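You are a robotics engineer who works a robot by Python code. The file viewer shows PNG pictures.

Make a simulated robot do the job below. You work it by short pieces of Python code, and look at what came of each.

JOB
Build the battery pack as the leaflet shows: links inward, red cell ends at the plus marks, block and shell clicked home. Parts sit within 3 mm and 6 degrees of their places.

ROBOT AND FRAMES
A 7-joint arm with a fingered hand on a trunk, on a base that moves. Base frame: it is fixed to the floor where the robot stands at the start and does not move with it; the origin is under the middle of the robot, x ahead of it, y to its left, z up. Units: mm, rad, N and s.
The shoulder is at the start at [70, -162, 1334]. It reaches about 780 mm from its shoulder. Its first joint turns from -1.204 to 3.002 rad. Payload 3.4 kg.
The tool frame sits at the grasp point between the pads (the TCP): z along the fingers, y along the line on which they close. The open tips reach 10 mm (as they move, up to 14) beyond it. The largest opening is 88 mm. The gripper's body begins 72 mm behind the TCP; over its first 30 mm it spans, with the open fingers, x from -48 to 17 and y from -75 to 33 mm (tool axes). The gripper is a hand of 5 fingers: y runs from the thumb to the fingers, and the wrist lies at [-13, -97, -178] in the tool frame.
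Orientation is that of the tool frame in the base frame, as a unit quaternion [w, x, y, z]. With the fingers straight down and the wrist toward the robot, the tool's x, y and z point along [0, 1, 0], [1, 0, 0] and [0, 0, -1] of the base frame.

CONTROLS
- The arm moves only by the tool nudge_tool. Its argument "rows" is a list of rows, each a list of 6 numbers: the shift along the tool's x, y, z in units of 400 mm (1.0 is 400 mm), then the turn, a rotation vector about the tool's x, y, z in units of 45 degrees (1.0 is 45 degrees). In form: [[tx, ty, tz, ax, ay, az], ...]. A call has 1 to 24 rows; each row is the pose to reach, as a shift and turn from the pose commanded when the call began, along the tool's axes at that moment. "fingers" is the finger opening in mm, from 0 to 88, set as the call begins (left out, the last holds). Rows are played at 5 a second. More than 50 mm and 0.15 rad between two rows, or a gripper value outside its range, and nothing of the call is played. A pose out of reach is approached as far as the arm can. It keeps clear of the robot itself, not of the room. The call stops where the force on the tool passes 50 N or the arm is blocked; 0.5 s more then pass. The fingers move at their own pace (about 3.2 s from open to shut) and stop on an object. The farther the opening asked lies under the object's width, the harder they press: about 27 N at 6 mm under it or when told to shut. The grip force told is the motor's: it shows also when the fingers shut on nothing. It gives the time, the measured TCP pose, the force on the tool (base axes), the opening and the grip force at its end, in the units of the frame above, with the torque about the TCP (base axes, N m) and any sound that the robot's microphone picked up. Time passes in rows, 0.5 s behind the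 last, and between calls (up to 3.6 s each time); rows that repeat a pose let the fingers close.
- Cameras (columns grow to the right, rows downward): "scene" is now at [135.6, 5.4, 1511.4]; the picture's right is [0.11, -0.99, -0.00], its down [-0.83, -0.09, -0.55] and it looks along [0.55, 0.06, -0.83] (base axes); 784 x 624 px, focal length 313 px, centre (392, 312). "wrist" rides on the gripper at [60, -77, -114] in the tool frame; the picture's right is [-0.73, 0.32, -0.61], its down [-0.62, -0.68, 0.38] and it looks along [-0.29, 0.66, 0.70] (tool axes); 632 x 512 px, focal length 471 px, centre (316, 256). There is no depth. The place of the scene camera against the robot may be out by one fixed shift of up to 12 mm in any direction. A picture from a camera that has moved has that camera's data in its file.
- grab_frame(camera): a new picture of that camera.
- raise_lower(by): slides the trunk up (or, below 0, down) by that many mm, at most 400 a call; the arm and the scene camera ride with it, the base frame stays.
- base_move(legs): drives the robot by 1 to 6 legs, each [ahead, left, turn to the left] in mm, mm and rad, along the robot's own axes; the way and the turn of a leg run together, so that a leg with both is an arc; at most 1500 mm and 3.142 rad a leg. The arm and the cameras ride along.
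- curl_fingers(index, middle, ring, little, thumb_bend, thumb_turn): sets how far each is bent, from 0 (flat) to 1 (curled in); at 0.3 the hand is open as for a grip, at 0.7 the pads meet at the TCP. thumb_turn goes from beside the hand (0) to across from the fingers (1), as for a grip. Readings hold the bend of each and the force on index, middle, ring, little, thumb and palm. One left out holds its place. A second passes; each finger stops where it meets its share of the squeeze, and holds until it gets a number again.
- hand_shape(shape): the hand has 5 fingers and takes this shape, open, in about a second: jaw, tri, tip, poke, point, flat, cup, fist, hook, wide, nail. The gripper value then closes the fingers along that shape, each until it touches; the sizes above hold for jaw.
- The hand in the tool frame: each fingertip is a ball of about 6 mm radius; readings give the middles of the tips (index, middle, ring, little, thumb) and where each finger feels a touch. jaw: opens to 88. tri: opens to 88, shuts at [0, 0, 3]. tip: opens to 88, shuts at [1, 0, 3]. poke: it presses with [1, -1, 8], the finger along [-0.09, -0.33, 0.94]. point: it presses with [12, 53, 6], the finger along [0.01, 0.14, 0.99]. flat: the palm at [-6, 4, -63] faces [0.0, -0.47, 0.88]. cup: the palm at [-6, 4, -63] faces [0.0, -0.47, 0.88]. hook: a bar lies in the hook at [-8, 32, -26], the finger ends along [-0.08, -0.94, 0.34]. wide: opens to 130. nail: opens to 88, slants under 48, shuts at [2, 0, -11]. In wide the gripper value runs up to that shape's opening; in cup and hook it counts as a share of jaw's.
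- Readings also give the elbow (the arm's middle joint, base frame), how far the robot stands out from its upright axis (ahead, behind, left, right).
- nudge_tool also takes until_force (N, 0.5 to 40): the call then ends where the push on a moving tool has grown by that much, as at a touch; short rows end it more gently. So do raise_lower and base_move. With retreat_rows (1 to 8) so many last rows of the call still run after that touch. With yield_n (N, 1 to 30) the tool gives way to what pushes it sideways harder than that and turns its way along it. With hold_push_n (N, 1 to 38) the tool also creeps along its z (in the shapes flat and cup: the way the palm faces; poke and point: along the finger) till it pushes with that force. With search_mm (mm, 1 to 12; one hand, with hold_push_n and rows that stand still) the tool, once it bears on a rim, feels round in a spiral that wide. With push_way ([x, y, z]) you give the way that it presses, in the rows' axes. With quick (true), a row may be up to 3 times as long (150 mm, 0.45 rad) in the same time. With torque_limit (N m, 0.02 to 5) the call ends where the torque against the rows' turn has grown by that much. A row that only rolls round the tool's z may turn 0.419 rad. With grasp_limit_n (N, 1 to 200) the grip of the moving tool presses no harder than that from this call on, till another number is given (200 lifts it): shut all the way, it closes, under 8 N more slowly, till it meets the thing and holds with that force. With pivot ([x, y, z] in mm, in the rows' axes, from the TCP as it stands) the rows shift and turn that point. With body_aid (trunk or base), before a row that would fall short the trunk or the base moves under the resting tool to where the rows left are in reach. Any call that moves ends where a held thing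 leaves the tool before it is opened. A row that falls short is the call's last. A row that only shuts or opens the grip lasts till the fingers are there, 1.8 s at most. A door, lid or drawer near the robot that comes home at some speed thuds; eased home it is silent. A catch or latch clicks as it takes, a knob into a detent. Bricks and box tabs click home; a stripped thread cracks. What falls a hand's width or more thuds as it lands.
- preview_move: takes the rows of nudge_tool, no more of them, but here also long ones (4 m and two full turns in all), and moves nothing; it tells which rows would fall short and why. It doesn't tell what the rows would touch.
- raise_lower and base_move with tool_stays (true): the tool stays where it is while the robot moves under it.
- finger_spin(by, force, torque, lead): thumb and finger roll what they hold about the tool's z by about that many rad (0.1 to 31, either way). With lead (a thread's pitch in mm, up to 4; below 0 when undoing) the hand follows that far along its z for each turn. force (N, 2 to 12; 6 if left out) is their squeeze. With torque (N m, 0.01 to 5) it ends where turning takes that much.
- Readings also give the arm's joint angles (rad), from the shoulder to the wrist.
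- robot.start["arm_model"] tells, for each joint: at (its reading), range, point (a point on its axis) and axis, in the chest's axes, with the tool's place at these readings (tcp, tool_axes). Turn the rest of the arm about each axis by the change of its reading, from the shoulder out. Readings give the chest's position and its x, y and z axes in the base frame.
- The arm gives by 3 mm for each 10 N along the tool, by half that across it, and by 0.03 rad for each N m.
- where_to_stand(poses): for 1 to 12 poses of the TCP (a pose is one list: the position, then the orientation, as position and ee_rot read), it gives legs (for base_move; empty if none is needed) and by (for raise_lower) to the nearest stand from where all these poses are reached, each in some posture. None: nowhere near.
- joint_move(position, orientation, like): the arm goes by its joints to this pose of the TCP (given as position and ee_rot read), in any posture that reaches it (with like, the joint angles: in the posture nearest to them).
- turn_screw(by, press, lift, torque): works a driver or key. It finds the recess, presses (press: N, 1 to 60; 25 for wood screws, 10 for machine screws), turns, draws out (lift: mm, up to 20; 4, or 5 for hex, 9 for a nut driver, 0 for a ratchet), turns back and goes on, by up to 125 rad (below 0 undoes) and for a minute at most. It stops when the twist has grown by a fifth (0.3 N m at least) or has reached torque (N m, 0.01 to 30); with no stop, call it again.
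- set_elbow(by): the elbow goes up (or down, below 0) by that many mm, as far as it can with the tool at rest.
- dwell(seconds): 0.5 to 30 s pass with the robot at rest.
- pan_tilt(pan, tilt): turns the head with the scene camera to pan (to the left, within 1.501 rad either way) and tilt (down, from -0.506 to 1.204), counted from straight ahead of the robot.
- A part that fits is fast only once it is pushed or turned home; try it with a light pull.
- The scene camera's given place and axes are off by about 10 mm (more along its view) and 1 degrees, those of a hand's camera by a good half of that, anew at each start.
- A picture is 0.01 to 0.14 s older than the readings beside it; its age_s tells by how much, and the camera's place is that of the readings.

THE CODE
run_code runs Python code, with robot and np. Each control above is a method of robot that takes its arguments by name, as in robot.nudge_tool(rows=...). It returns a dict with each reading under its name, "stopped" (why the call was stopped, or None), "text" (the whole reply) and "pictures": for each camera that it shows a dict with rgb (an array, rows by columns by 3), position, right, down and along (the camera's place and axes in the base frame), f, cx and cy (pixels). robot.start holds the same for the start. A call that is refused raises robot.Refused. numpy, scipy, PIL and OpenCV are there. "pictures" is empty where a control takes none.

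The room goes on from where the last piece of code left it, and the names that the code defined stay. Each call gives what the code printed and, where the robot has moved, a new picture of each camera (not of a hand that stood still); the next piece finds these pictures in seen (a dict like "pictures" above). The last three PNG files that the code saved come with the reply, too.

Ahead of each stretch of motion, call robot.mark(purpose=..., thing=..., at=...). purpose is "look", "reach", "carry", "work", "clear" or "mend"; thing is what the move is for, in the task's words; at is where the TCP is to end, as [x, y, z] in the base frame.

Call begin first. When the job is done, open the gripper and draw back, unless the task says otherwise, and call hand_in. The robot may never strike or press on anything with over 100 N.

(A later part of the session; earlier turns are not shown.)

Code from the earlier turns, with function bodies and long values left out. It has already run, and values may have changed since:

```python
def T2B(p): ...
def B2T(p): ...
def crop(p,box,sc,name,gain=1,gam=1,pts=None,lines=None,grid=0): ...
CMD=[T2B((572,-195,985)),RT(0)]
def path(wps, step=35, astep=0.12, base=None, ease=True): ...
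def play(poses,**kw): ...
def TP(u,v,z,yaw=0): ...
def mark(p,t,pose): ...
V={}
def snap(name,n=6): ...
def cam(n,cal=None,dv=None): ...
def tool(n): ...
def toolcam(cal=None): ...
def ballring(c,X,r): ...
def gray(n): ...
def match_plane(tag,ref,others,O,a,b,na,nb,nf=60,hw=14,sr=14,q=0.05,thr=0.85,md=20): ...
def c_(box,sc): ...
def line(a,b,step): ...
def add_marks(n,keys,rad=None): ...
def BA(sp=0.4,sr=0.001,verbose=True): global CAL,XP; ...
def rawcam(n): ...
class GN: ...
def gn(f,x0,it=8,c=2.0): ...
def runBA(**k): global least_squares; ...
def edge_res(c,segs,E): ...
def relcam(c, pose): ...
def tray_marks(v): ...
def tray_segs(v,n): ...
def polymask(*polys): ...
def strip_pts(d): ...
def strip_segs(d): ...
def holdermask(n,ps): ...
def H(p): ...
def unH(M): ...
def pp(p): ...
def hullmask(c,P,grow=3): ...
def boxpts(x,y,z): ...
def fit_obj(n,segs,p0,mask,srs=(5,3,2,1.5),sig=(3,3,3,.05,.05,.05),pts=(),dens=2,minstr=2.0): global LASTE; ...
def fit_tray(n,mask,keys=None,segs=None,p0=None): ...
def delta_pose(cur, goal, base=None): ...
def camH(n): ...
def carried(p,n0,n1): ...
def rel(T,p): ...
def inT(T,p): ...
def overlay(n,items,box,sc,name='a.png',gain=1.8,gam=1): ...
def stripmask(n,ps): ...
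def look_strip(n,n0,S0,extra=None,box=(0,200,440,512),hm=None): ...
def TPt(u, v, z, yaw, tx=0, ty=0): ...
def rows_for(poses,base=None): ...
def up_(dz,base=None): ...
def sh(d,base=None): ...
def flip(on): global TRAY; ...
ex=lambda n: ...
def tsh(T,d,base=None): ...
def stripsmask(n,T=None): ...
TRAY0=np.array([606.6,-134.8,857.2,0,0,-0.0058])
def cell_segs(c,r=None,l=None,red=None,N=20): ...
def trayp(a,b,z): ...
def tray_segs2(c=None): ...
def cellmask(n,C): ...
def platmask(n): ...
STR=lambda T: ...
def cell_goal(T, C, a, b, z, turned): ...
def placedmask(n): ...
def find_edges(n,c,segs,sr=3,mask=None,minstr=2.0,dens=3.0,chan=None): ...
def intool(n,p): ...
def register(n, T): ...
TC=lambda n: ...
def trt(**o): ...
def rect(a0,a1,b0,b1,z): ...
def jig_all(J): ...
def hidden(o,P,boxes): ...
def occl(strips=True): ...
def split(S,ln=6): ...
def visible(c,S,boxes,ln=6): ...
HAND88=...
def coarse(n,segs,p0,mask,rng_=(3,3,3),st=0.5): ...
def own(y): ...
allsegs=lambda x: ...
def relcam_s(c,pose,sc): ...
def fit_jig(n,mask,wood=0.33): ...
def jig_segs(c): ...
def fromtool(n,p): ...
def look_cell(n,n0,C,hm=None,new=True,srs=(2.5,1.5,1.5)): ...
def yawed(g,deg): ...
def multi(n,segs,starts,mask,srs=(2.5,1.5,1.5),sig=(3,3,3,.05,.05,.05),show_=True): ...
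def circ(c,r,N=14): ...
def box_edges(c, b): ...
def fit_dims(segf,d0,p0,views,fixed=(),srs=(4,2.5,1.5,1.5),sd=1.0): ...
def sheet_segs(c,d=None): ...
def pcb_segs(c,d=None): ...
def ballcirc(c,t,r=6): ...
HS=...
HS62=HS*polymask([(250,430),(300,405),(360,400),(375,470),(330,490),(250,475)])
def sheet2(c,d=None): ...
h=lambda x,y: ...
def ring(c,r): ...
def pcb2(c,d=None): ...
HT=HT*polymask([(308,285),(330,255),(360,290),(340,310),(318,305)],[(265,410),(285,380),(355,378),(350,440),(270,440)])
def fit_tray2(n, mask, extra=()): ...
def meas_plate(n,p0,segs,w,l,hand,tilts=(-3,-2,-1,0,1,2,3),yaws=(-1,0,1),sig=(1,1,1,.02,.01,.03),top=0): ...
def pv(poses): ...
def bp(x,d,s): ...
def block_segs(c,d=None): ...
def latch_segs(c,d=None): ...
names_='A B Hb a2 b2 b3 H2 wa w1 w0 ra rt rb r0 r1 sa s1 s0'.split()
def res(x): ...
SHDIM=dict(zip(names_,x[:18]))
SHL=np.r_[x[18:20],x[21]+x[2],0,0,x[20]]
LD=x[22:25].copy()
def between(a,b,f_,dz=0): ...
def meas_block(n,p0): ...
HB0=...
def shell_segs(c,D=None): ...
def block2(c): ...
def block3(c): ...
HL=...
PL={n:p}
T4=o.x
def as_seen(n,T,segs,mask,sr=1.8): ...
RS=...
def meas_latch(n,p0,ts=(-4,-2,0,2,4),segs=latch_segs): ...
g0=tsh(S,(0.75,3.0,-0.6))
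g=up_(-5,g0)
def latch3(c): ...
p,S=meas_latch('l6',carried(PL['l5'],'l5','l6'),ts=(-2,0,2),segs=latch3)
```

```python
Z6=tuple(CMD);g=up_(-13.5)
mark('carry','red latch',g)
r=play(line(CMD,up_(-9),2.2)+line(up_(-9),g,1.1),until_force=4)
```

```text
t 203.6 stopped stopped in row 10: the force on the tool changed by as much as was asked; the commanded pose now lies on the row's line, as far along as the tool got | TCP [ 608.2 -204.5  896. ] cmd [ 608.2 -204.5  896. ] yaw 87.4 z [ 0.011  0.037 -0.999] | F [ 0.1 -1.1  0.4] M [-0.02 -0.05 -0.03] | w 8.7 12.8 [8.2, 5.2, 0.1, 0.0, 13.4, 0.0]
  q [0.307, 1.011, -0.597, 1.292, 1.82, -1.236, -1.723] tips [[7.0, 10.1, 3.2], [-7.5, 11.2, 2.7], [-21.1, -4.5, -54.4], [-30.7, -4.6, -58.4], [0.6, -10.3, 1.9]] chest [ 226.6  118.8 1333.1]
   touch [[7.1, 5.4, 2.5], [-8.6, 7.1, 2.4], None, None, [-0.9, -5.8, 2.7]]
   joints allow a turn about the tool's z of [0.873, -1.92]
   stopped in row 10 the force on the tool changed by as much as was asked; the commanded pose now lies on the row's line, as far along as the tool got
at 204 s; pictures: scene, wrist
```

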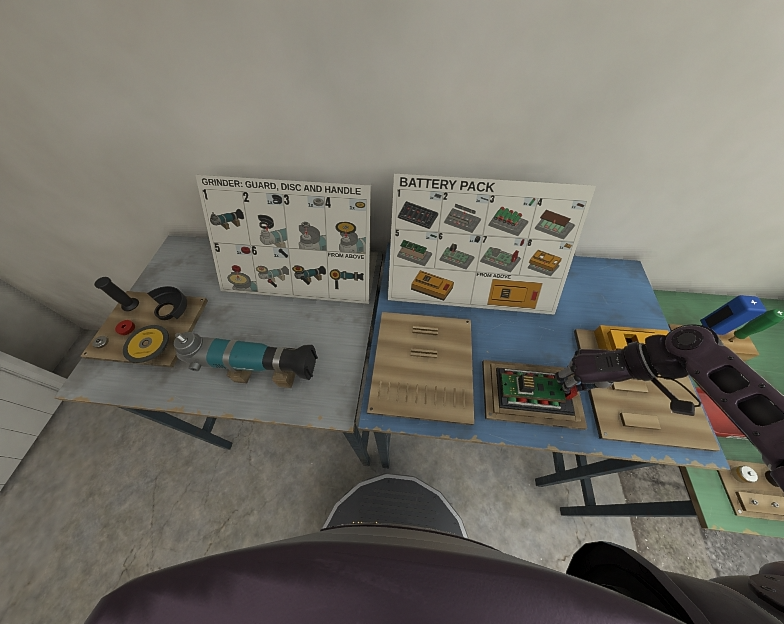

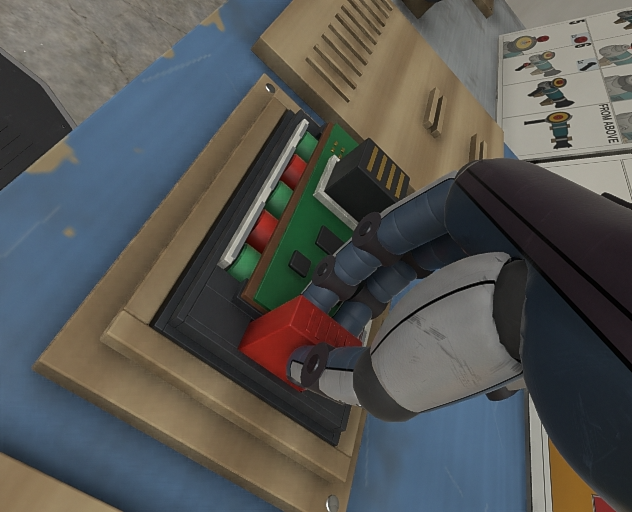

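```python
snap('l7')
def latch3(c):
    a,b,h=LD;S=box_edges(c,(-a,a,-b,b,-h+15,0));return [s_ for s_ in S if max(s_[0][2],s_[1][2])>-1 and not (s_[0][0]<0 and s_[1][0]<0 and s_[0][1]>0 and s_[1][1]>0)]
p,S=meas_latch('l7',carried(PL['l5'],'l5','l7'),ts=(-2,0,2),segs=latch3)
```

```text
37.7 [  -0.11   -0.07   -4.13 -178.03   -0.59   86.88]
37.4 [  -0.13   -0.06   -4.12 -178.06   -0.56   86.92]
37.4 [  -0.13   -0.06   -4.12 -178.09   -0.36   86.95]
37.2 [  -0.13   -0.07   -4.12 -178.07   -0.37   86.93]
  fit n 377 med 0.06 rms 0.17 sd [0.036 0.032 0.062 0.001 0.001 0.   ]
tray [ 606.91 -135.91  857.88   -0.01    0.09   -0.37] 
latch in pocket [ 0.67 -0.31 42.9   1.52  1.13  0.81] bottom [-0.2   0.83 -0.62]
at 204 s; pictures: a.png
```

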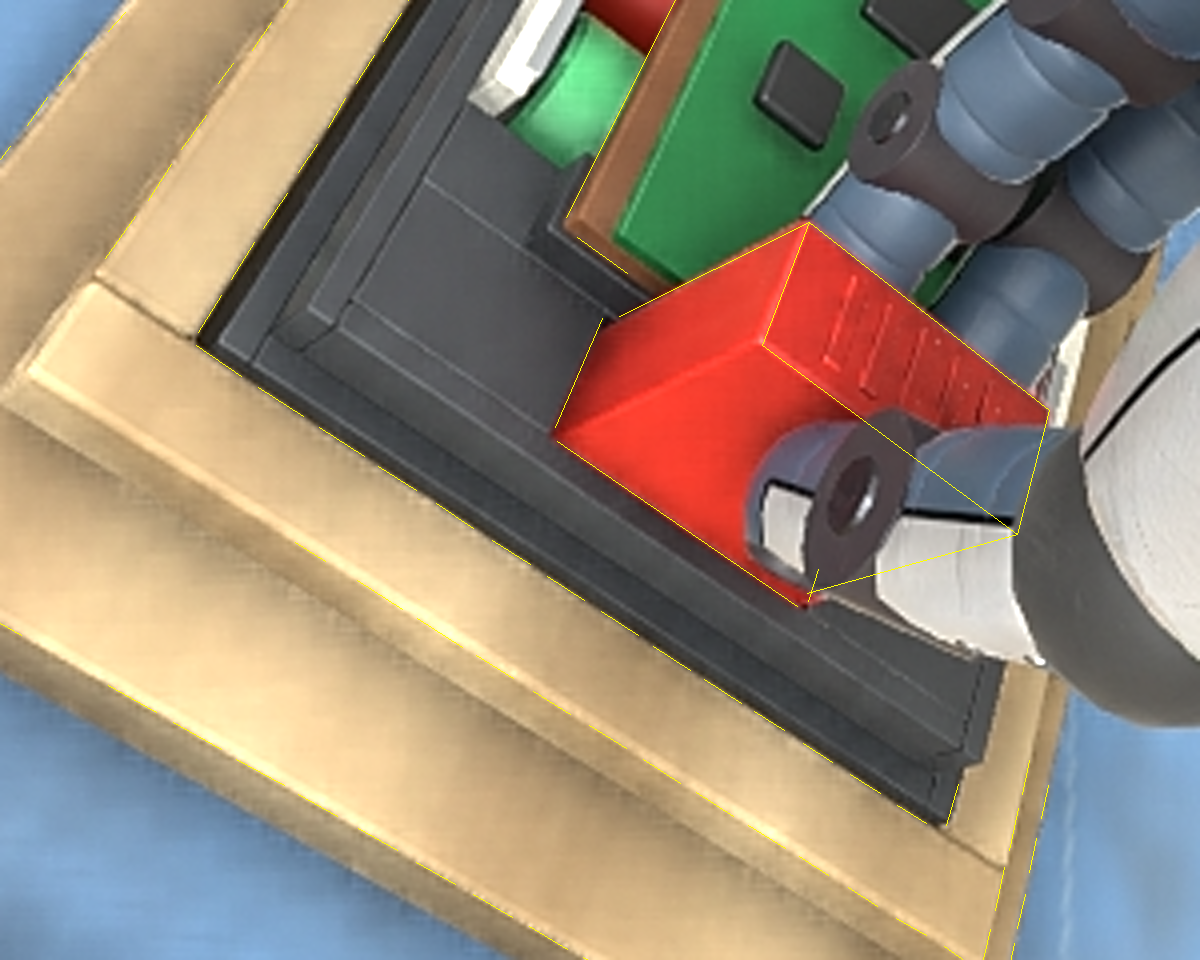

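```python
CMD[:]=list(up_(-12.7,Z6))
g=yawed(sh((8,-10,36)),-6)
mark('clear','red latch',g)
r=play([tuple(CMD)]*3+path([up_(17),g],step=13),fingers=24)
```

```text
t 206.4 stopped None | TCP [ 616.4 -214.4  931.9] cmd [ 617.4 -215.   930.2] yaw 81.5 z [ 0.014  0.034 -0.999] | F [-1.  -0.4  0.1] M [ 0.01  0.03 -0.01] | w 22.3 0.1 [0.0, 0.1, 0.1, 0.0, 0.0, 0.1]
  q [0.286, 1.091, -0.548, 1.388, 1.857, -1.204, -1.587] tips [[7.9, 17.6, 4.8], [-8.1, 17.8, 4.1], [-20.6, -5.9, -47.1], [-30.5, -6.9, -51.9], [-0.1, -18.4, 3.1]] chest [ 226.8  118.6 1333.1]
   joints allow a turn about the tool's z of [0.873, -1.92]
at 206 s; pictures: scene, wrist
```

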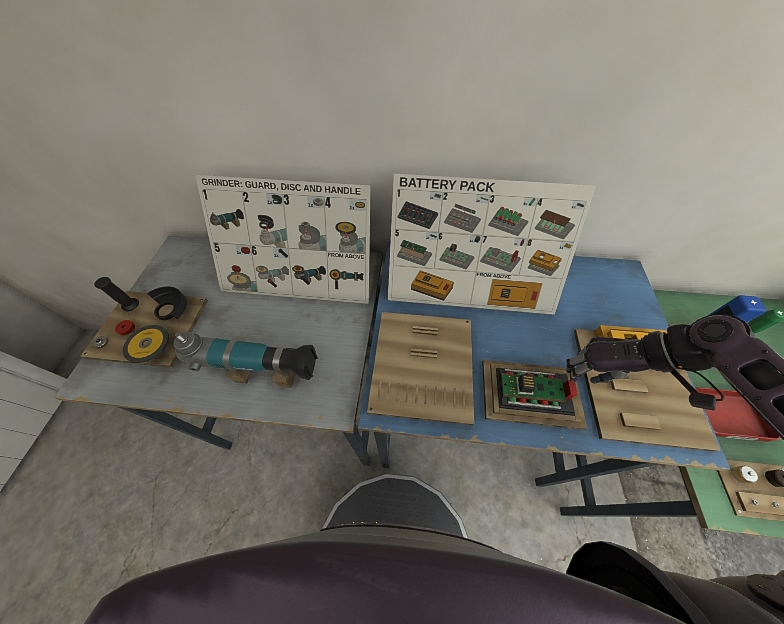

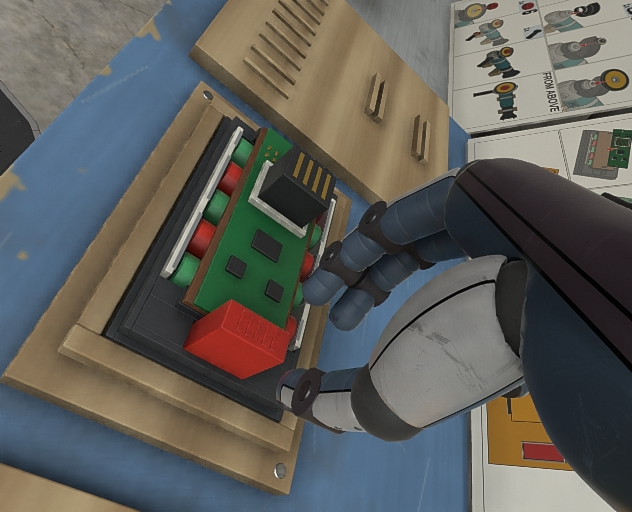

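```python
snap('l8');n='l8'
p0=inT(T4,(0,-69.6,43.2,0,0,np.pi/2))
m=HL*hullmask(relcam(cam(n),p0),boxpts((-8,8),(-16,16),(-LD[2]+14,1)),1)
T=fit_obj(n,RS,coarse(n,RS,T4,m),m,srs=(2,1.5,1.2),sig=(3,3,3,.005,.005,.005))
p0=inT(T,(0,-69.6,43.2,0,0,np.pi/2))
p=fit_obj(n,latch3,p0,HL,srs=(2.5,1.5,1.2),sig=(1,1,.2,.003,.003,.02));print(pp(T),pp(rel(T,p)))
p1=inT(T,(0,17.7,49,0,0,0));p1=fit_obj(n,block3,p1,HL,srs=(2.5,1.5,1.2),sig=(1,1,.2,.003,.003,.02));print(pp(rel(T,p1)))
overlay(n,[(p,latch3),(p1,block3),(T,RS)],(40,170,440,512),3,'a.png',gain=1.8)
gs=inT(SHL,(0.8,4,0,0,0,0))[:3]
g=TP(gs[0],gs[1],915,0.1)
ps=path([TP(680,-310,938,35),g],step=25,astep=0.13);print(len(ps));pv(ps+[up_(-24,g)])
t=trayp(0.8,-4.2,43.5)
pv([ps[3],ps[7],g,up_(-24,g),up_(20,g),TP(670,-280,960,0),TP(t[0],t[1],960,0),TP(*t,0)])
```

```text
fit n 375 med 0.07 rms 0.22 sd [0.039 0.037 0.084 0.001 0.001 0.   ]
  fit n 133 med 0.07 rms 0.47 sd [0.14  0.102 0.22  0.002 0.003 0.003]
[ 606.36 -136.25  857.78   -0.06    0.08   -0.34] [ -0.75 -71.33  45.52  -0.03  -0.08  90.07]
  fit n 226 med 0.17 rms 0.35 sd [0.118 0.299 0.237 0.004 0.003 0.003]
[-0.31 16.93 50.16  1.3   0.71 -0.1 ]
12
every row is in reach
every row is in reach
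at 206 s; pictures: scene, wrist, a.png
```

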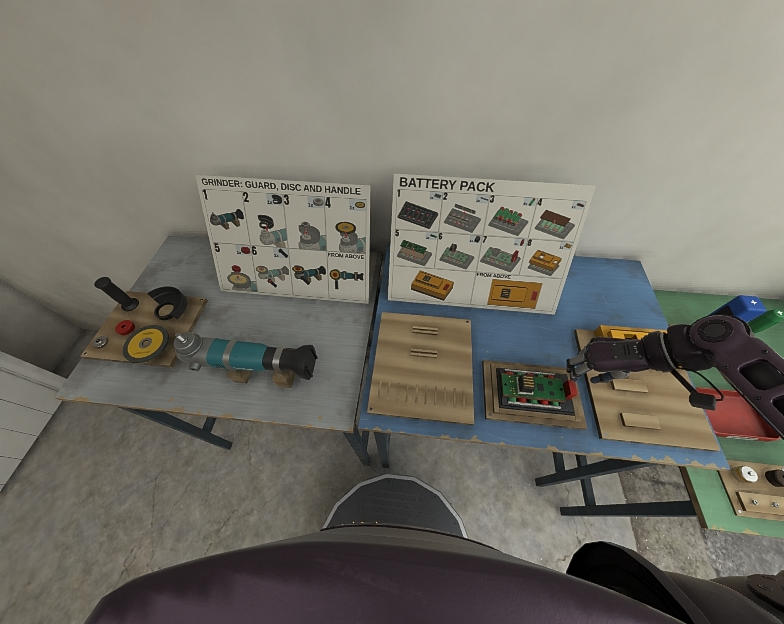

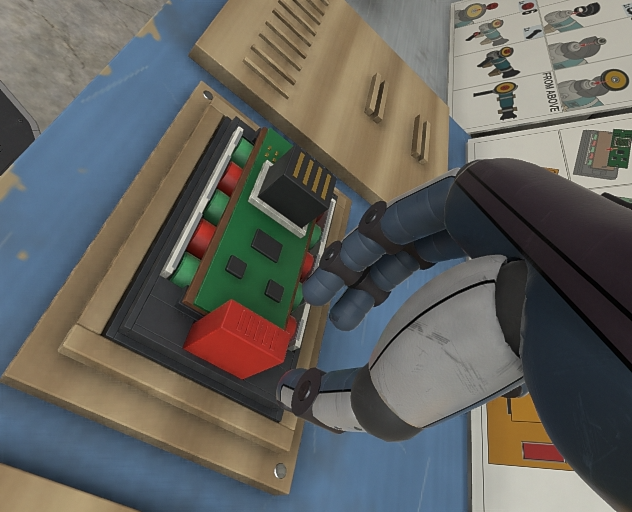

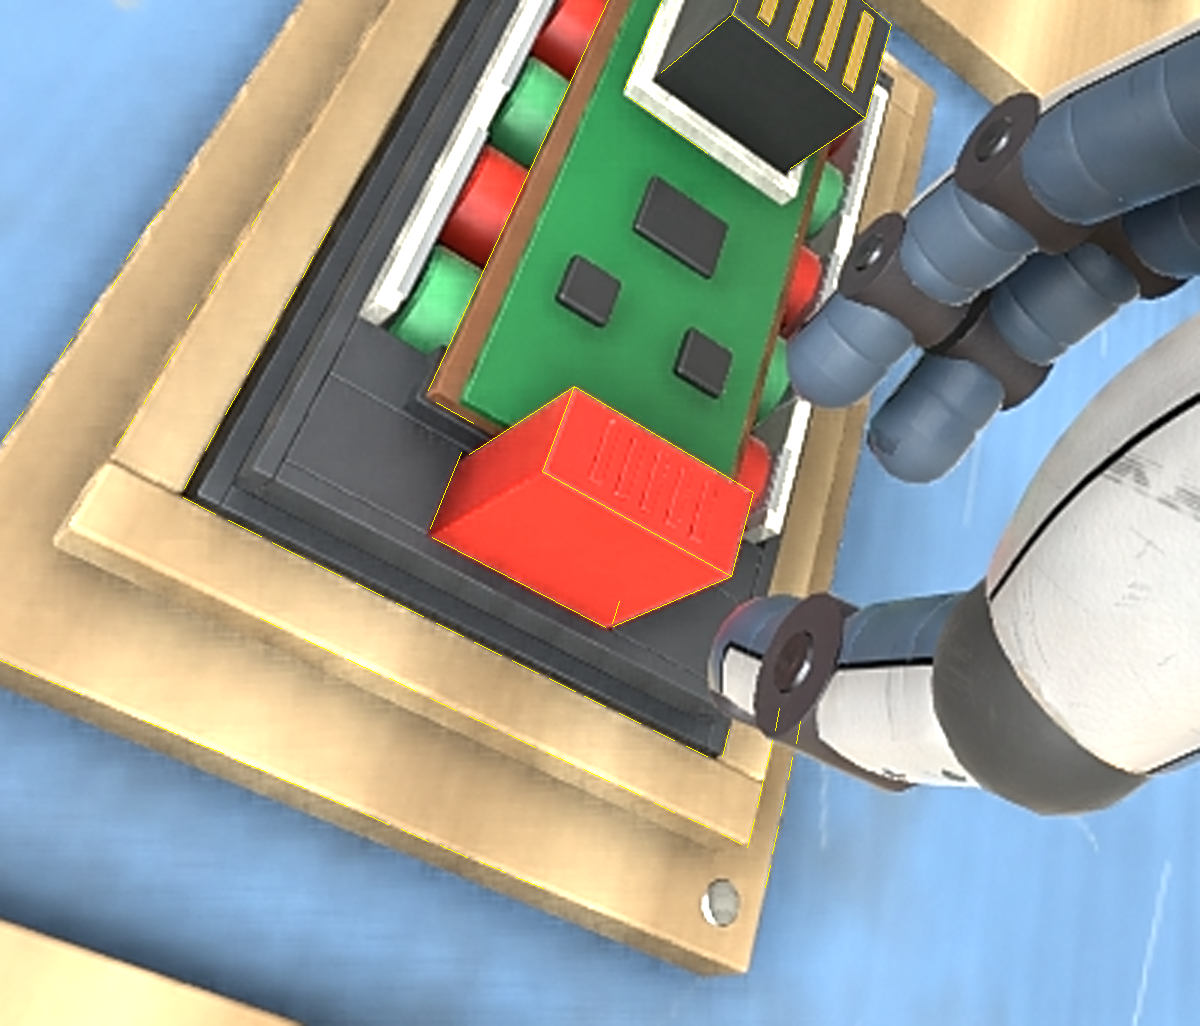

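```python
mark('reach','yellow shell',g)
r=play(ps,fingers=64)
```

```text
t 209.4 stopped None | TCP [ 727.4 -381.9  917.7] cmd [ 730.  -381.2  915. ] yaw -0.1 z [ 0.001 -0.002 -1.   ] | F [0.7 0.4 0.7] M [0.01 0.02 0.03] | w 66.1 0.1 [0.0, 0.0, 0.1, 0.1, 0.0, 0.0]
  q [0.501, 0.984, -0.565, 0.892, 1.452, -0.672, -0.49] tips [[7.1, 38.4, 4.4], [-8.0, 38.8, 3.4], [-20.6, -5.9, -47.1], [-30.5, -6.9, -51.9], [0.1, -39.2, 3.0]] chest [ 226.9  118.3 1333.1]
   joints allow a turn about the tool's z of [0.0, -0.349]
at 209 s; pictures: scene, wrist
```

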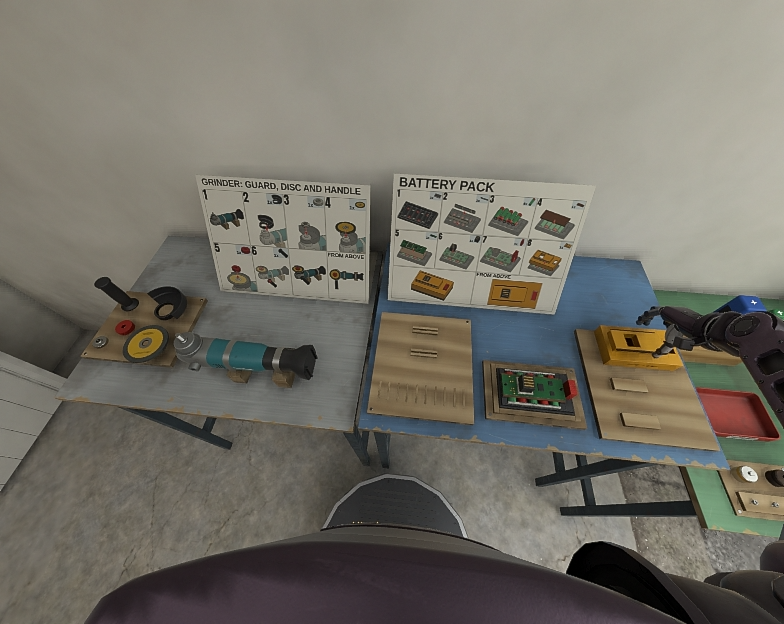

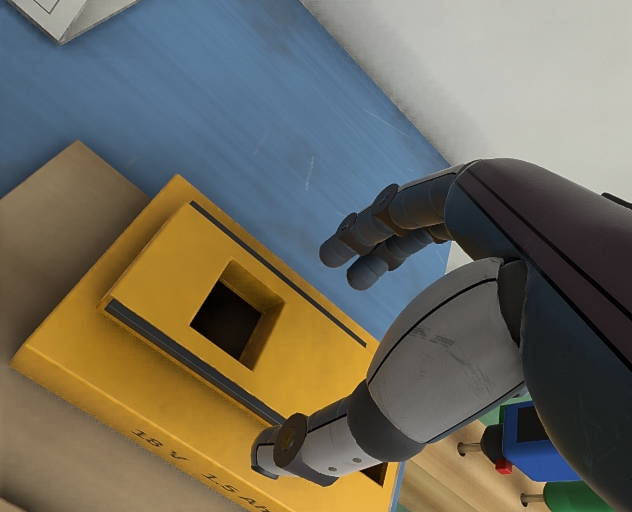

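```python
snap('h1');n='h1'
p=fit_obj(n,shell_segs,coarse(n,shell_segs(relcam(cam(n),SHL)),SHL,HS62,(4,4,3)),HS62,srs=(2,1.5,1.2),sig=(3,3,3,.001,.001,.003));PH={n:p}
print(pp(p),pp(intool(n,p)))
overlay(n,[(p,shell_segs)],(0,120,500,512),3,'a.png',gain=1.0)
```

```text
fit n 995 med 0.25 rms 0.41 sd [0.015 0.012 0.032 0.001 0.    0.   ]
[ 728.63 -385.89  883.09    0.16   -0.31    0.22] [  -3.3     1.13   34.38 -179.69    0.39   89.77]
at 209 s; pictures: a.png
```

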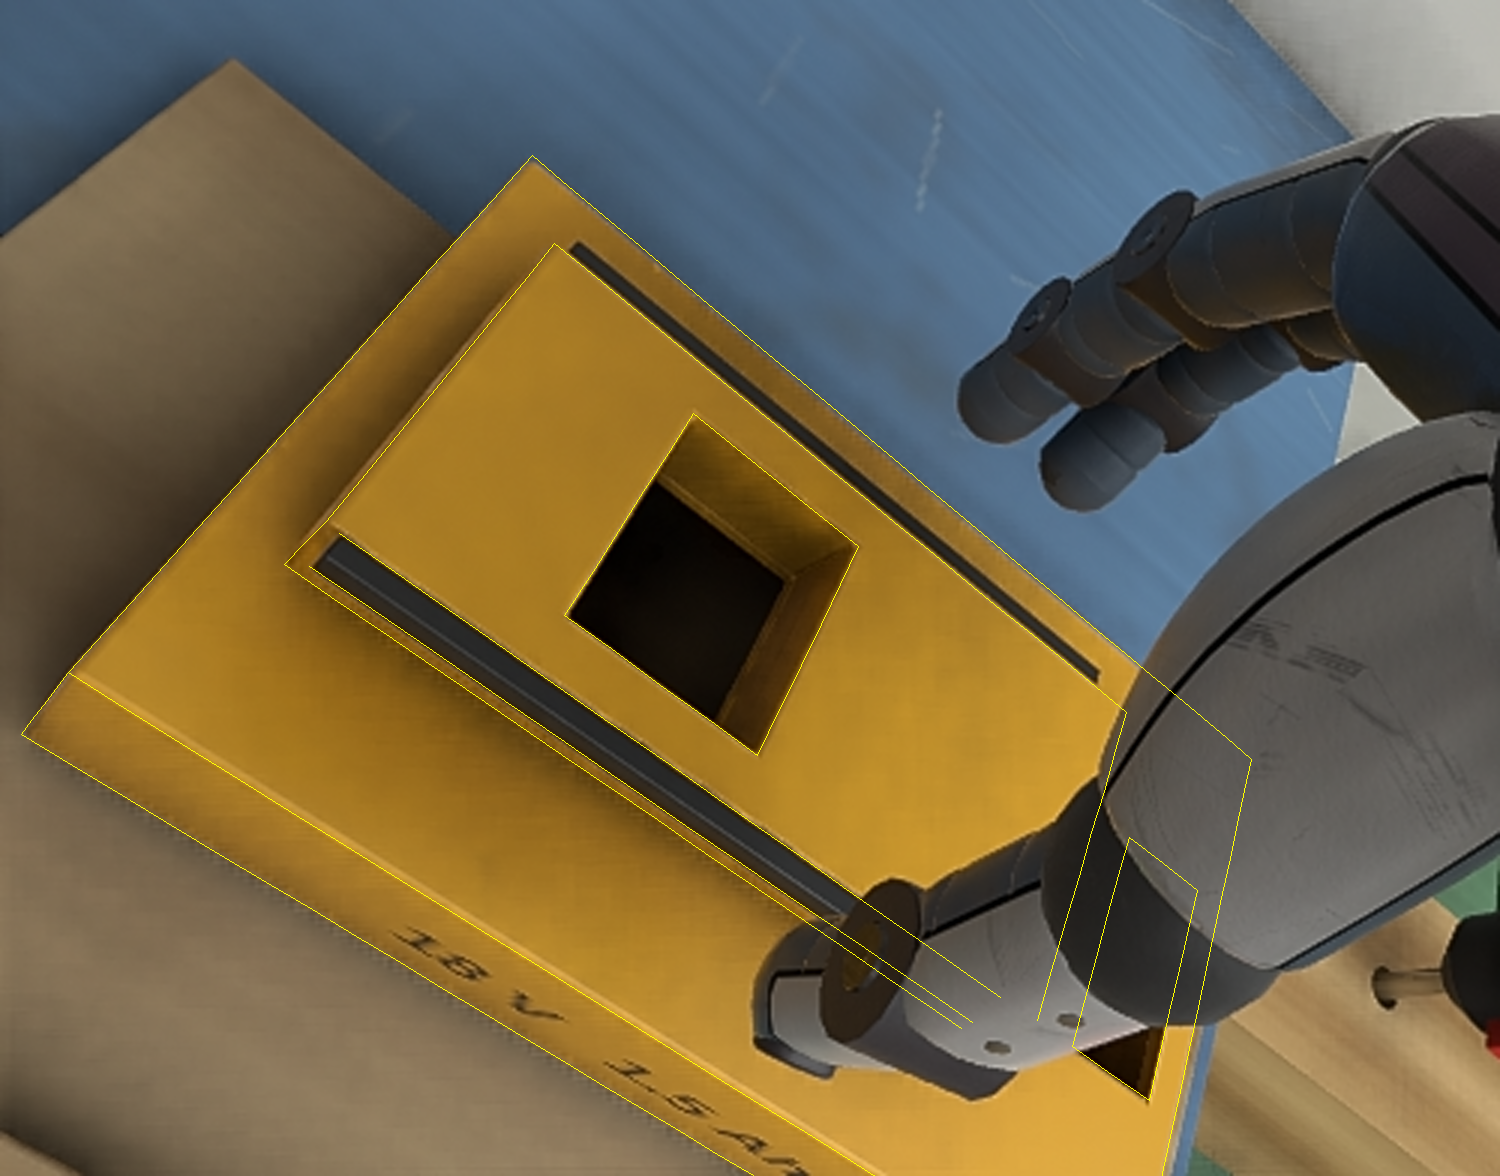

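```python
g=sh((1.2,0.7,-23.4))
ps=path([sh((1.2,0.7,-12)),g],step=5);pv(ps)
mark('reach','yellow shell',g)
r=play(ps,until_force=2.5)
```

```text
every row is in reach
t 211.5 stopped None | TCP [ 727.9 -380.5  893.9] cmd [ 731.2 -380.5  891.6] yaw 0.0 z [-0.002 -0.001 -1.   ] | F [0.8 0.1 0. ] M [0.   0.03 0.  ] | w 66.1 0.1 [0.0, 0.1, 0.1, 0.1, 0.1, 0.0]
  q [0.525, 0.909, -0.548, 0.763, 1.484, -0.654, -0.616] tips [[7.1, 38.4, 4.4], [-8.0, 38.8, 3.4], [-20.6, -5.9, -47.1], [-30.5, -6.9, -51.9], [0.1, -39.2, 3.0]] chest [ 227.2  118.4 1333.1]
   joints allow a turn about the tool's z of [0.0, 0.0]
at 212 s; pictures: scene, wrist
```

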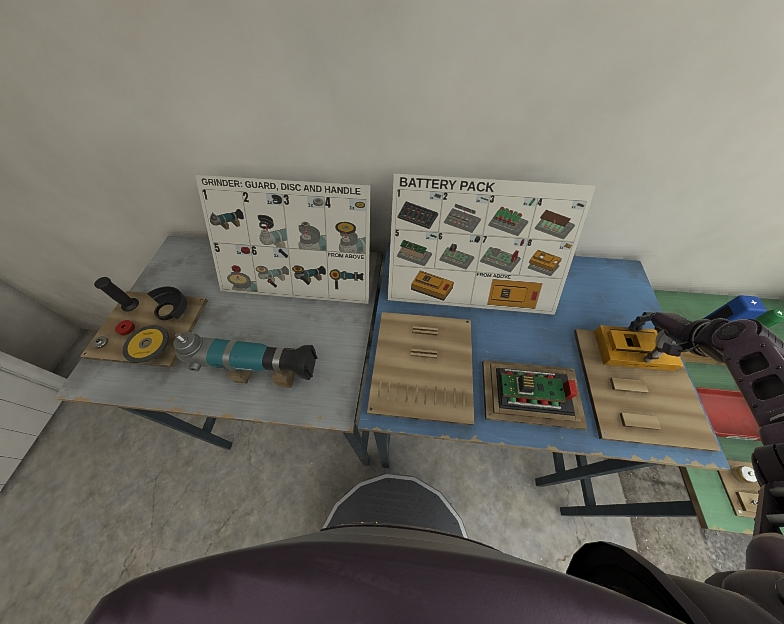

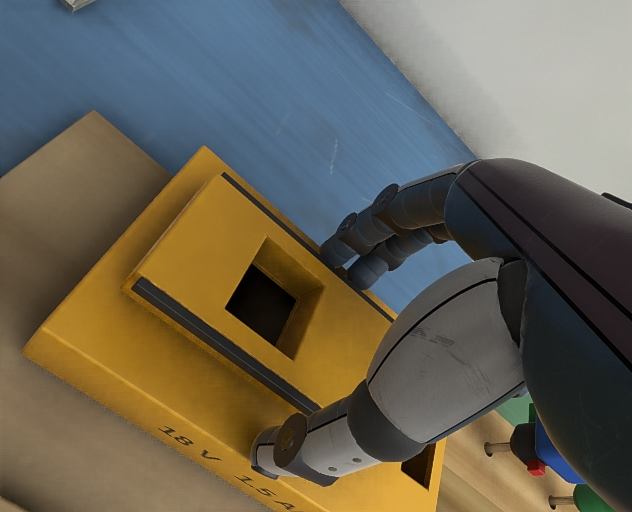

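```python
snap('h2');n='h2'
p=fit_obj(n,shell_segs,coarse(n,shell_segs(relcam(cam(n),SHL)),PH['h1'],HS62,(4,4,3)),HS62,srs=(2,1.5,1.2),sig=(3,3,3,.001,.001,.003));PH[n]=p
print(pp(p),pp(intool(n,p)))
overlay(n,[(p,shell_segs)],(0,100,500,512),3,'a.png',gain=1.0)
```

```text
fit n 909 med 0.16 rms 0.39 sd [0.014 0.01  0.025 0.    0.    0.   ]
[ 727.68 -385.66  882.79    0.38   -0.68    0.23] [  -4.26   -0.54   10.06 -179.53    0.66   89.81]
at 212 s; pictures: a.png
```

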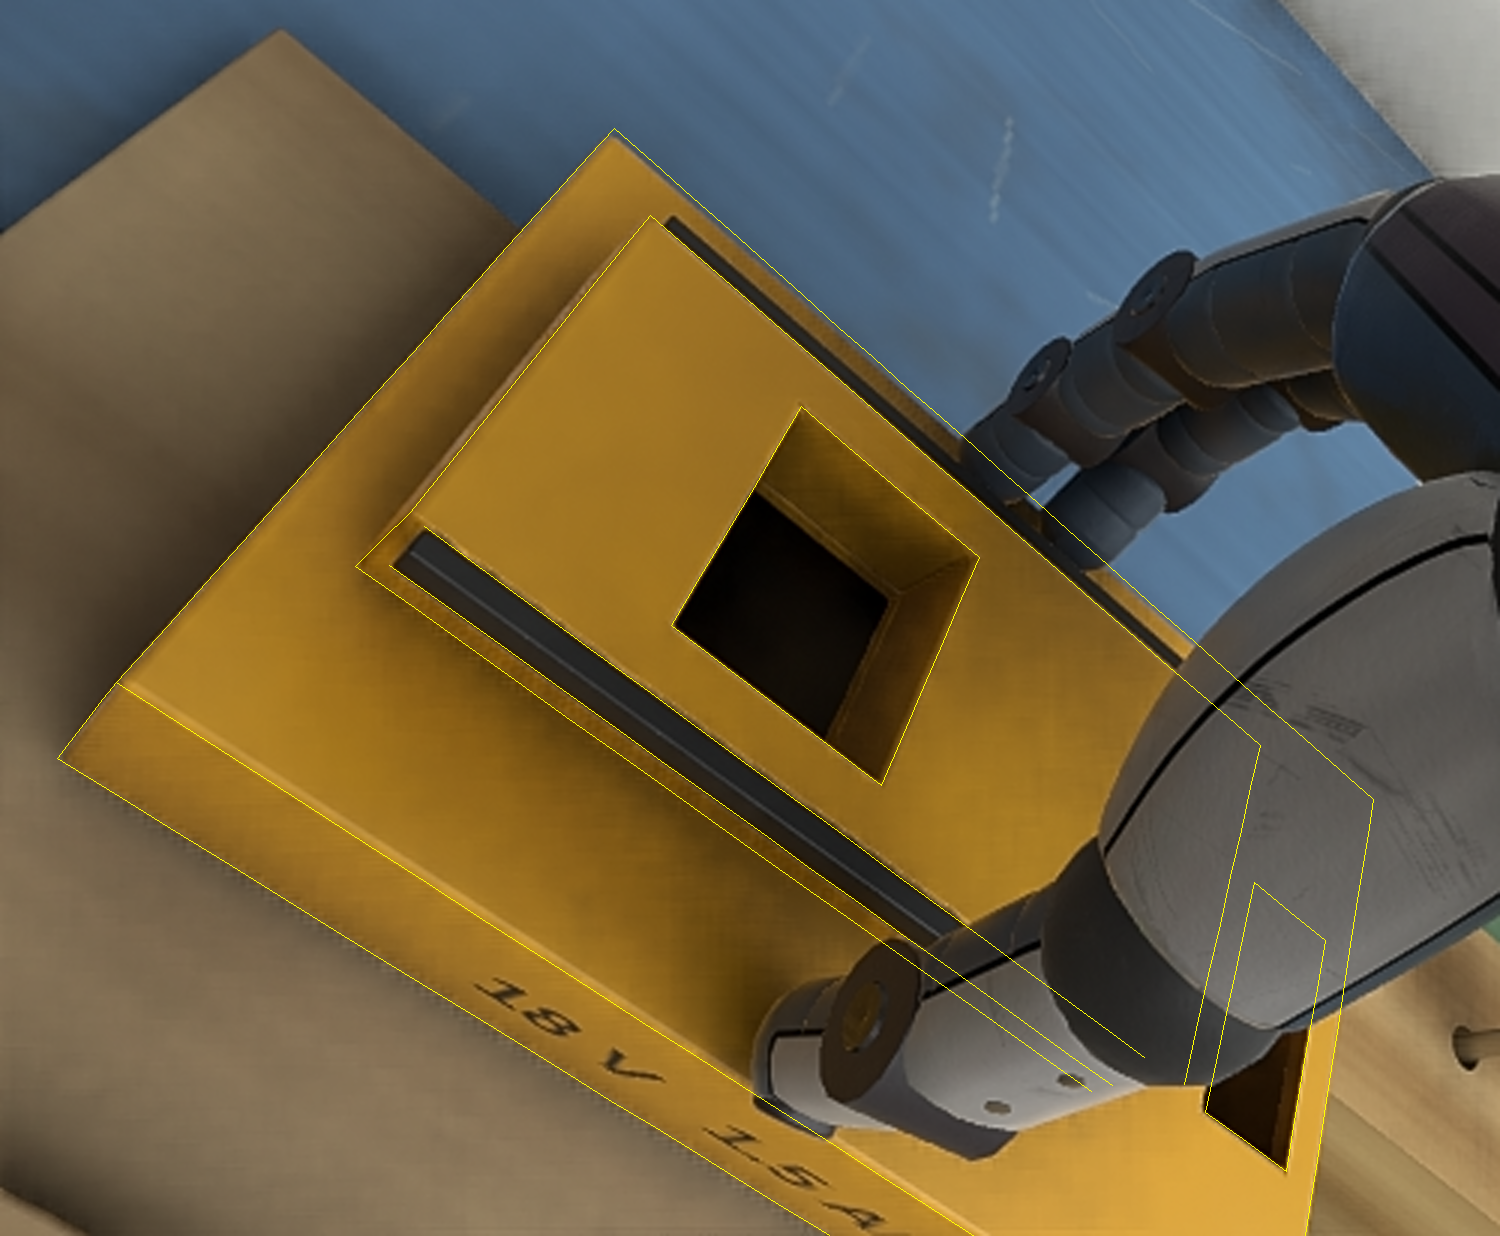

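```python
g=up_(-0.6)
mark('reach','yellow shell',g)
r=play([g]*5,fingers=0,grasp_limit_n=20)
```

```text
t 213.8 stopped None | TCP [ 730.6 -379.4  892.8] cmd [ 731.2 -380.5  891. ] yaw 0.0 z [-0.002 -0.001 -1.   ] | F [ 0.7 -0.5 -0.6] M [0.   0.01 0.03] | w 39.6 20.2 [11.5, 14.4, 0.0, 0.0, 20.5, 0.0]
  q [0.524, 0.911, -0.55, 0.768, 1.48, -0.654, -0.607] tips [[6.7, 26.6, 3.7], [-8.2, 26.5, 2.6], [-21.3, -6.0, -53.0], [-29.2, -5.4, -58.1], [-0.2, -30.2, 1.9]] chest [ 227.3  118.3 1333.1]
   mean force [-0.33, 0.16, -0.09]
   touch [[8.0, 25.1, 0.8], [-7.8, 25.3, 2.9], None, None, [-0.2, -27.5, -0.2]]
   joints allow a turn about the tool's z of [0.0, 0.0]
at 214 s; pictures: scene, wrist
```

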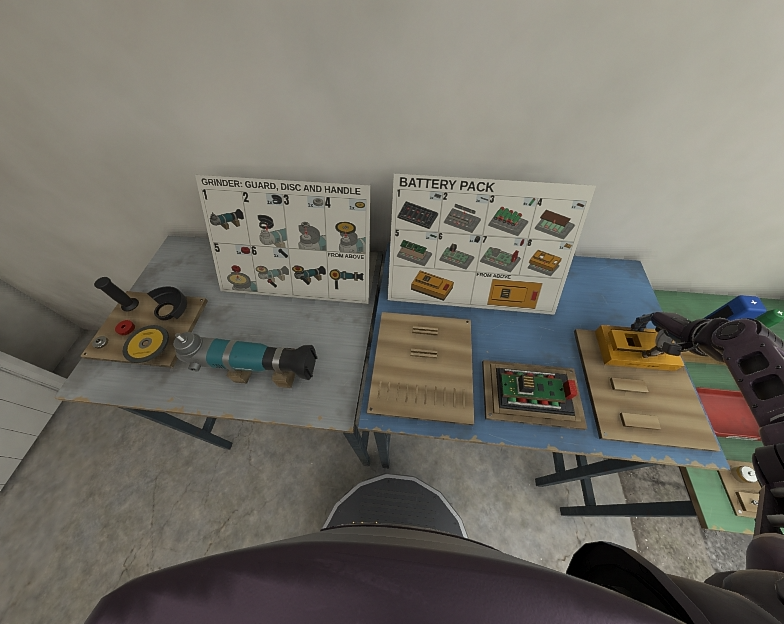

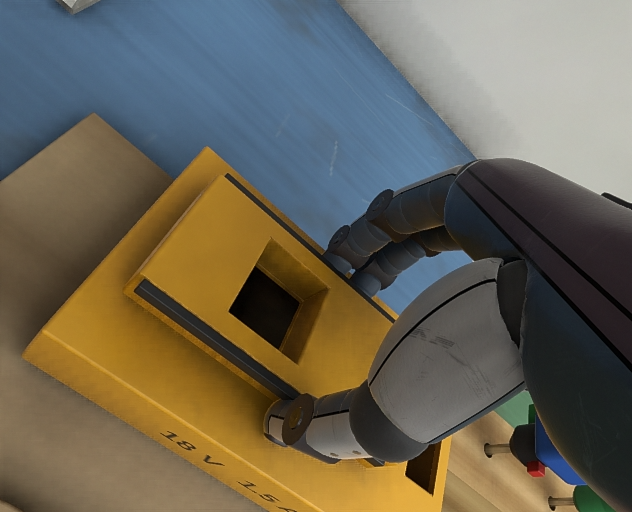

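```python
snap('h3')
def shell2(c,d=None):
    A,B,Hb,a2,b2,b3,H2,wa,w1,w0,ra,rt,rb,r0,r1,sa,s1,s0=SDV if d is None else d
    S=[((A,-B,0),(A,B,0)),((-A,-B,-Hb),(-A,B,-Hb)),((-A,-B,0),(A,-B,0)),((-A,B,0),(A,B,0)),((-A,B,0),(-A,B,-Hb)),((-A,-B,0),(-A,-B,-Hb)),((-A,B,-Hb),(A,B,-Hb)),((A,B,0),(A,B,-Hb)),
       ((a2,r0,H2),(a2,r1,H2)),((ra,r0,rt),(ra,r1,rt)),((-ra,r0,rb),(-ra,r1,rb)),((-a2,r0,rt),(-a2,r1,rt)),((-ra,r1,rb),(-ra,r1,rt)),((-ra,r1,rt),(-a2,r1,rt)),((a2+.8,r1,rt),(ra,r1,rt)),((a2+.8,r0,rt),(ra,r0,rt))]+rect(-wa,wa,w0,w1,H2)+rect(-sa,sa,s0,s1,0)
    N=[12,12,8,8,2,2,8,2,8,8,8,8,1,1,1,1,1,1,1,1,2,1,2,1];out=[]
    for (P,Q),k in zip(S,N):
        P,Q=np.array(P,float),np.array(Q,float);out+=[(P+(Q-P)*i/k,P+(Q-P)*(i+1)/k) for i in range(k)]
    return out
SDV=np.array([SHDIM[k] for k in names_])
def blocked(o,P,b):
    d=P-o;lo=(np.array(b[0::2])-o)/d;hi=(np.array(b[1::2])-o)/d;t0=np.minimum(lo,hi).max();t1=np.maximum(lo,hi).min();return t0<t1 and t0<1
def shell_vis(c):
    A,B,Hb,a2,b2,b3,H2,wa,w1,w0,ra,rt,rb,r0,r1,sa,s1,s0=SDV;out=[]
    for i,(P,Q) in enumerate(shell2(c)):
        bs=[(-A+.2,A-.2,-B+.2,B-.2,-Hb+.2,-.2)]+([(-a2,ra+2,b3-1,b2+1,0,H2)] if max(P[2],Q[2])<1 else [])
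        if not any(blocked(c[0],X,b) for X in(P*.95+Q*.05,P*.05+Q*.95) for b in bs):out.append(i)
    return out
def shell3(c,d=None):
    S=shell2(c,d);return [S[i] for i in shell_vis(c)]
views={'h1':HS62,'h2':HS62,'s1':HS62*polymask([(310,240),(380,175),(400,260),(340,300)]),'p1':HT,'p2':HT,'b1':HB0,'l1':HL,'w1':HAND88}
nm=list(views);x=np.r_[SDV,np.concatenate([PH[n] if n in PH else coarse(n,shell3(relcam(cam(n),SHL)),SHL,views[n]) for n in nm])];x0=np.r_[SDV,np.tile(SHL,len(nm))]
for sr in(2.5,1.5,1.2):
    cs={n:relcam(cam(n),x[18+6*j:24+6*j]) for j,n in enumerate(nm)};vi={n:shell_vis(cs[n]) for n in nm};S_=shell2(None,x[:18])
    Es={n:find_edges(n,cs[n],[S_[i] for i in vi[n]],sr,views[n],minstr=3,dens=3) for n in nm}
    def fr(x):
        S_=shell2(None,x[:18]);r=[(x[:18]-SDV)/np.r_[.03,.03,np.ones(16)*.3]]
        for j,n in enumerate(nm):
            q=x[18+6*j:24+6*j];r+=[edge_res(relcam(cam(n),q),[S_[i] for i in vi[n]],Es[n])/0.4,np.tile((q-SHL)/np.array([2,2,2,.004,.004,.004]),6)]
        return np.concatenate(r)
    o=gn(fr,x,c=1,it=4);x=o.x
print(dict(zip(names_,x[:18].round(2).tolist())))
for j,n in enumerate(nm):
    PH[n]=x[18+6*j:24+6*j];print(n,pp(PH[n]),len(Es[n]),np.median(np.abs(edge_res(relcam(cam(n),PH[n]),[shell2(None,x[:18])[i] for i in vi[n]],Es[n]))).round(2))
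SDV=x[:18].copy()
n='h3';p=multi(n,shell3,[coarse(n,shell3(relcam(cam(n),SHL)),inT(PH['h2'],(0,0,0,0,0,np.radians(y))),HS) for y in(-2,-1,0,1,2)],HS,srs=(2.5,1.5,1.2),sig=(3,3,3,.02,.02,.02));PH[n]=p
print(pp(p),pp(intool('h2',PH['h2'])))
overlay(n,[(p,shell3)],(0,100,500,512),3,'a.png',gain=1.0)
```

```text
{'A': 43.08, 'B': 74.62, 'Hb': 28.87, 'a2': 22.83, 'b2': 65.52, 'b3': -35.79, 'H2': 15.06, 'wa': 16.03, 'w1': 40.01, 'w0': 12.89, 'ra': 25.71, 'rt': 14.43, 'rb': 10.16, 'r0': -29.77, 'r1': 63.81, 'sa': 16.36, 's1': -53.46, 's0': -69.19}
h1 [ 728.76 -386.    882.87    0.13   -0.02    0.2 ] 634 0.06
h2 [ 727.97 -385.79  882.24    0.13   -0.12    0.17] 587 0.07
s1 [ 730.31 -385.57  882.37    0.07    0.29    0.27] 274 0.17
p1 [ 727.77 -384.89  880.72    0.2     0.04    0.09] 257 0.17
p2 [ 729.27 -385.    881.59    0.24    0.04    0.1 ] 279 0.18
b1 [ 728.94 -385.34  882.25    0.     -0.04    0.04] 273 0.06
l1 [ 729.12 -386.49  882.83    0.06    0.12    0.03] 322 0.09
w1 [ 728.93 -384.59  882.12   -0.03   -0.11    0.16] 286 0.06
773.9 [  -5.25   -1.75    8.65 -179.7    -0.11   90.09]
773.9 [  -5.25   -1.75    8.65 -179.7    -0.11   90.09]
773.7 [  -5.25   -1.75    8.65 -179.7    -0.11   90.09]
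773.6 [  -5.25   -1.75    8.65 -179.7    -0.11   90.09]
[ 726.9  -385.73  883.98    0.26    0.14   -0.15] [  -4.38   -0.25   10.61 -179.78    0.1    89.87]
at 214 s; pictures: a.png
```

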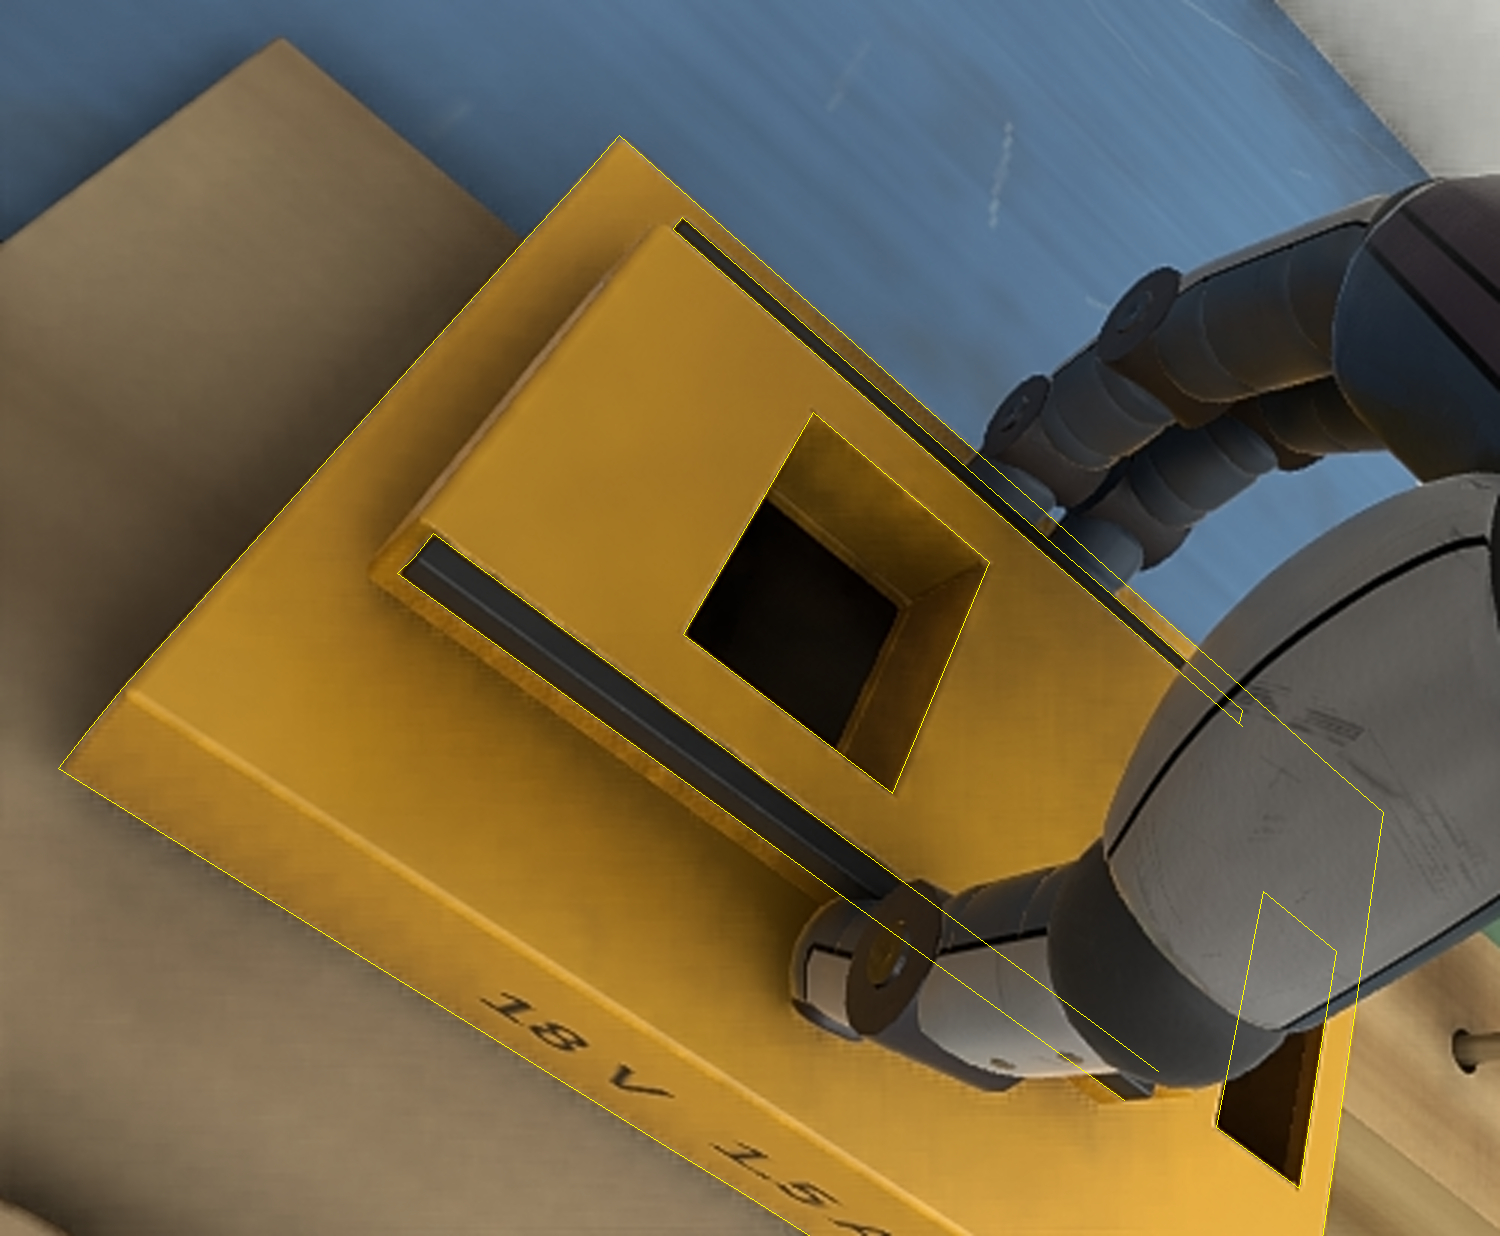

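```python
HB_=SDV[2]
g=delta_pose(p,inT(TRAY0,(0,-9.2,48+HB_,0,0,0)),base=(T2B(tool('h3')[0]),CMD[1]))
u1=sh((0,0,12));u2=sh((-8,14,48));u4=sh((12,-24,15),g)
ps=path([u1,u2,between(u2,u4,0.3,12),u4,g],step=20);print(len(ps),[B2T(x[0]).round(0).tolist() for x in ps]);pv(ps+[up_(-45,g)])
mark('carry','yellow shell',g)
r=play(ps)
```

```text
17 [[731.0, -380.0, 901.0], [729.0, -377.0, 921.0], [724.0, -368.0, 938.0], [717.0, -356.0, 946.0], [709.0, -338.0, 952.0], [699.0, -319.0, 956.0], [690.0, -301.0, 957.0], [681.0, -284.0, 957.0], [672.0, -266.0, 957.0], [663.0, -248.0, 957.0], [654.0, -230.0, 957.0], [645.0, -212.0, 958.0], [636.0, -195.0, 958.0], [628.0, -178.0, 958.0], [620.0, -162.0, 958.0], [612.0, -146.0, 949.0], [608.0, -139.0, 943.0]]
every row is in reach
t 218.5 stopped None | TCP [ 604.8 -138.4  944.5] cmd [ 608.3 -138.7  942.7] yaw 0.0 z [-0.002 -0.001 -1.   ] | F [-0.6  0.2  0. ] M [0.01 0.02 0.  ] | w 39.8 20.4 [11.6, 14.9, 0.0, 0.0, 20.4, 0.0]
  q [-0.028, 1.136, -0.572, 2.176, 0.318, -0.979, 1.009] tips [[6.7, 26.6, 3.7], [-8.2, 26.5, 2.6], [-21.5, -4.0, -54.9], [-31.1, -4.4, -59.3], [-0.2, -30.2, 1.9]] chest [ 226.6  118.9 1332.9]
   touch [[7.8, 25.3, 0.7], [-7.4, 25.3, 4.0], None, None, [0.1, -27.0, -0.2]]
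   joints allow a turn about the tool's z of [0.349, -0.698]
at 219 s; pictures: scene, wrist
```

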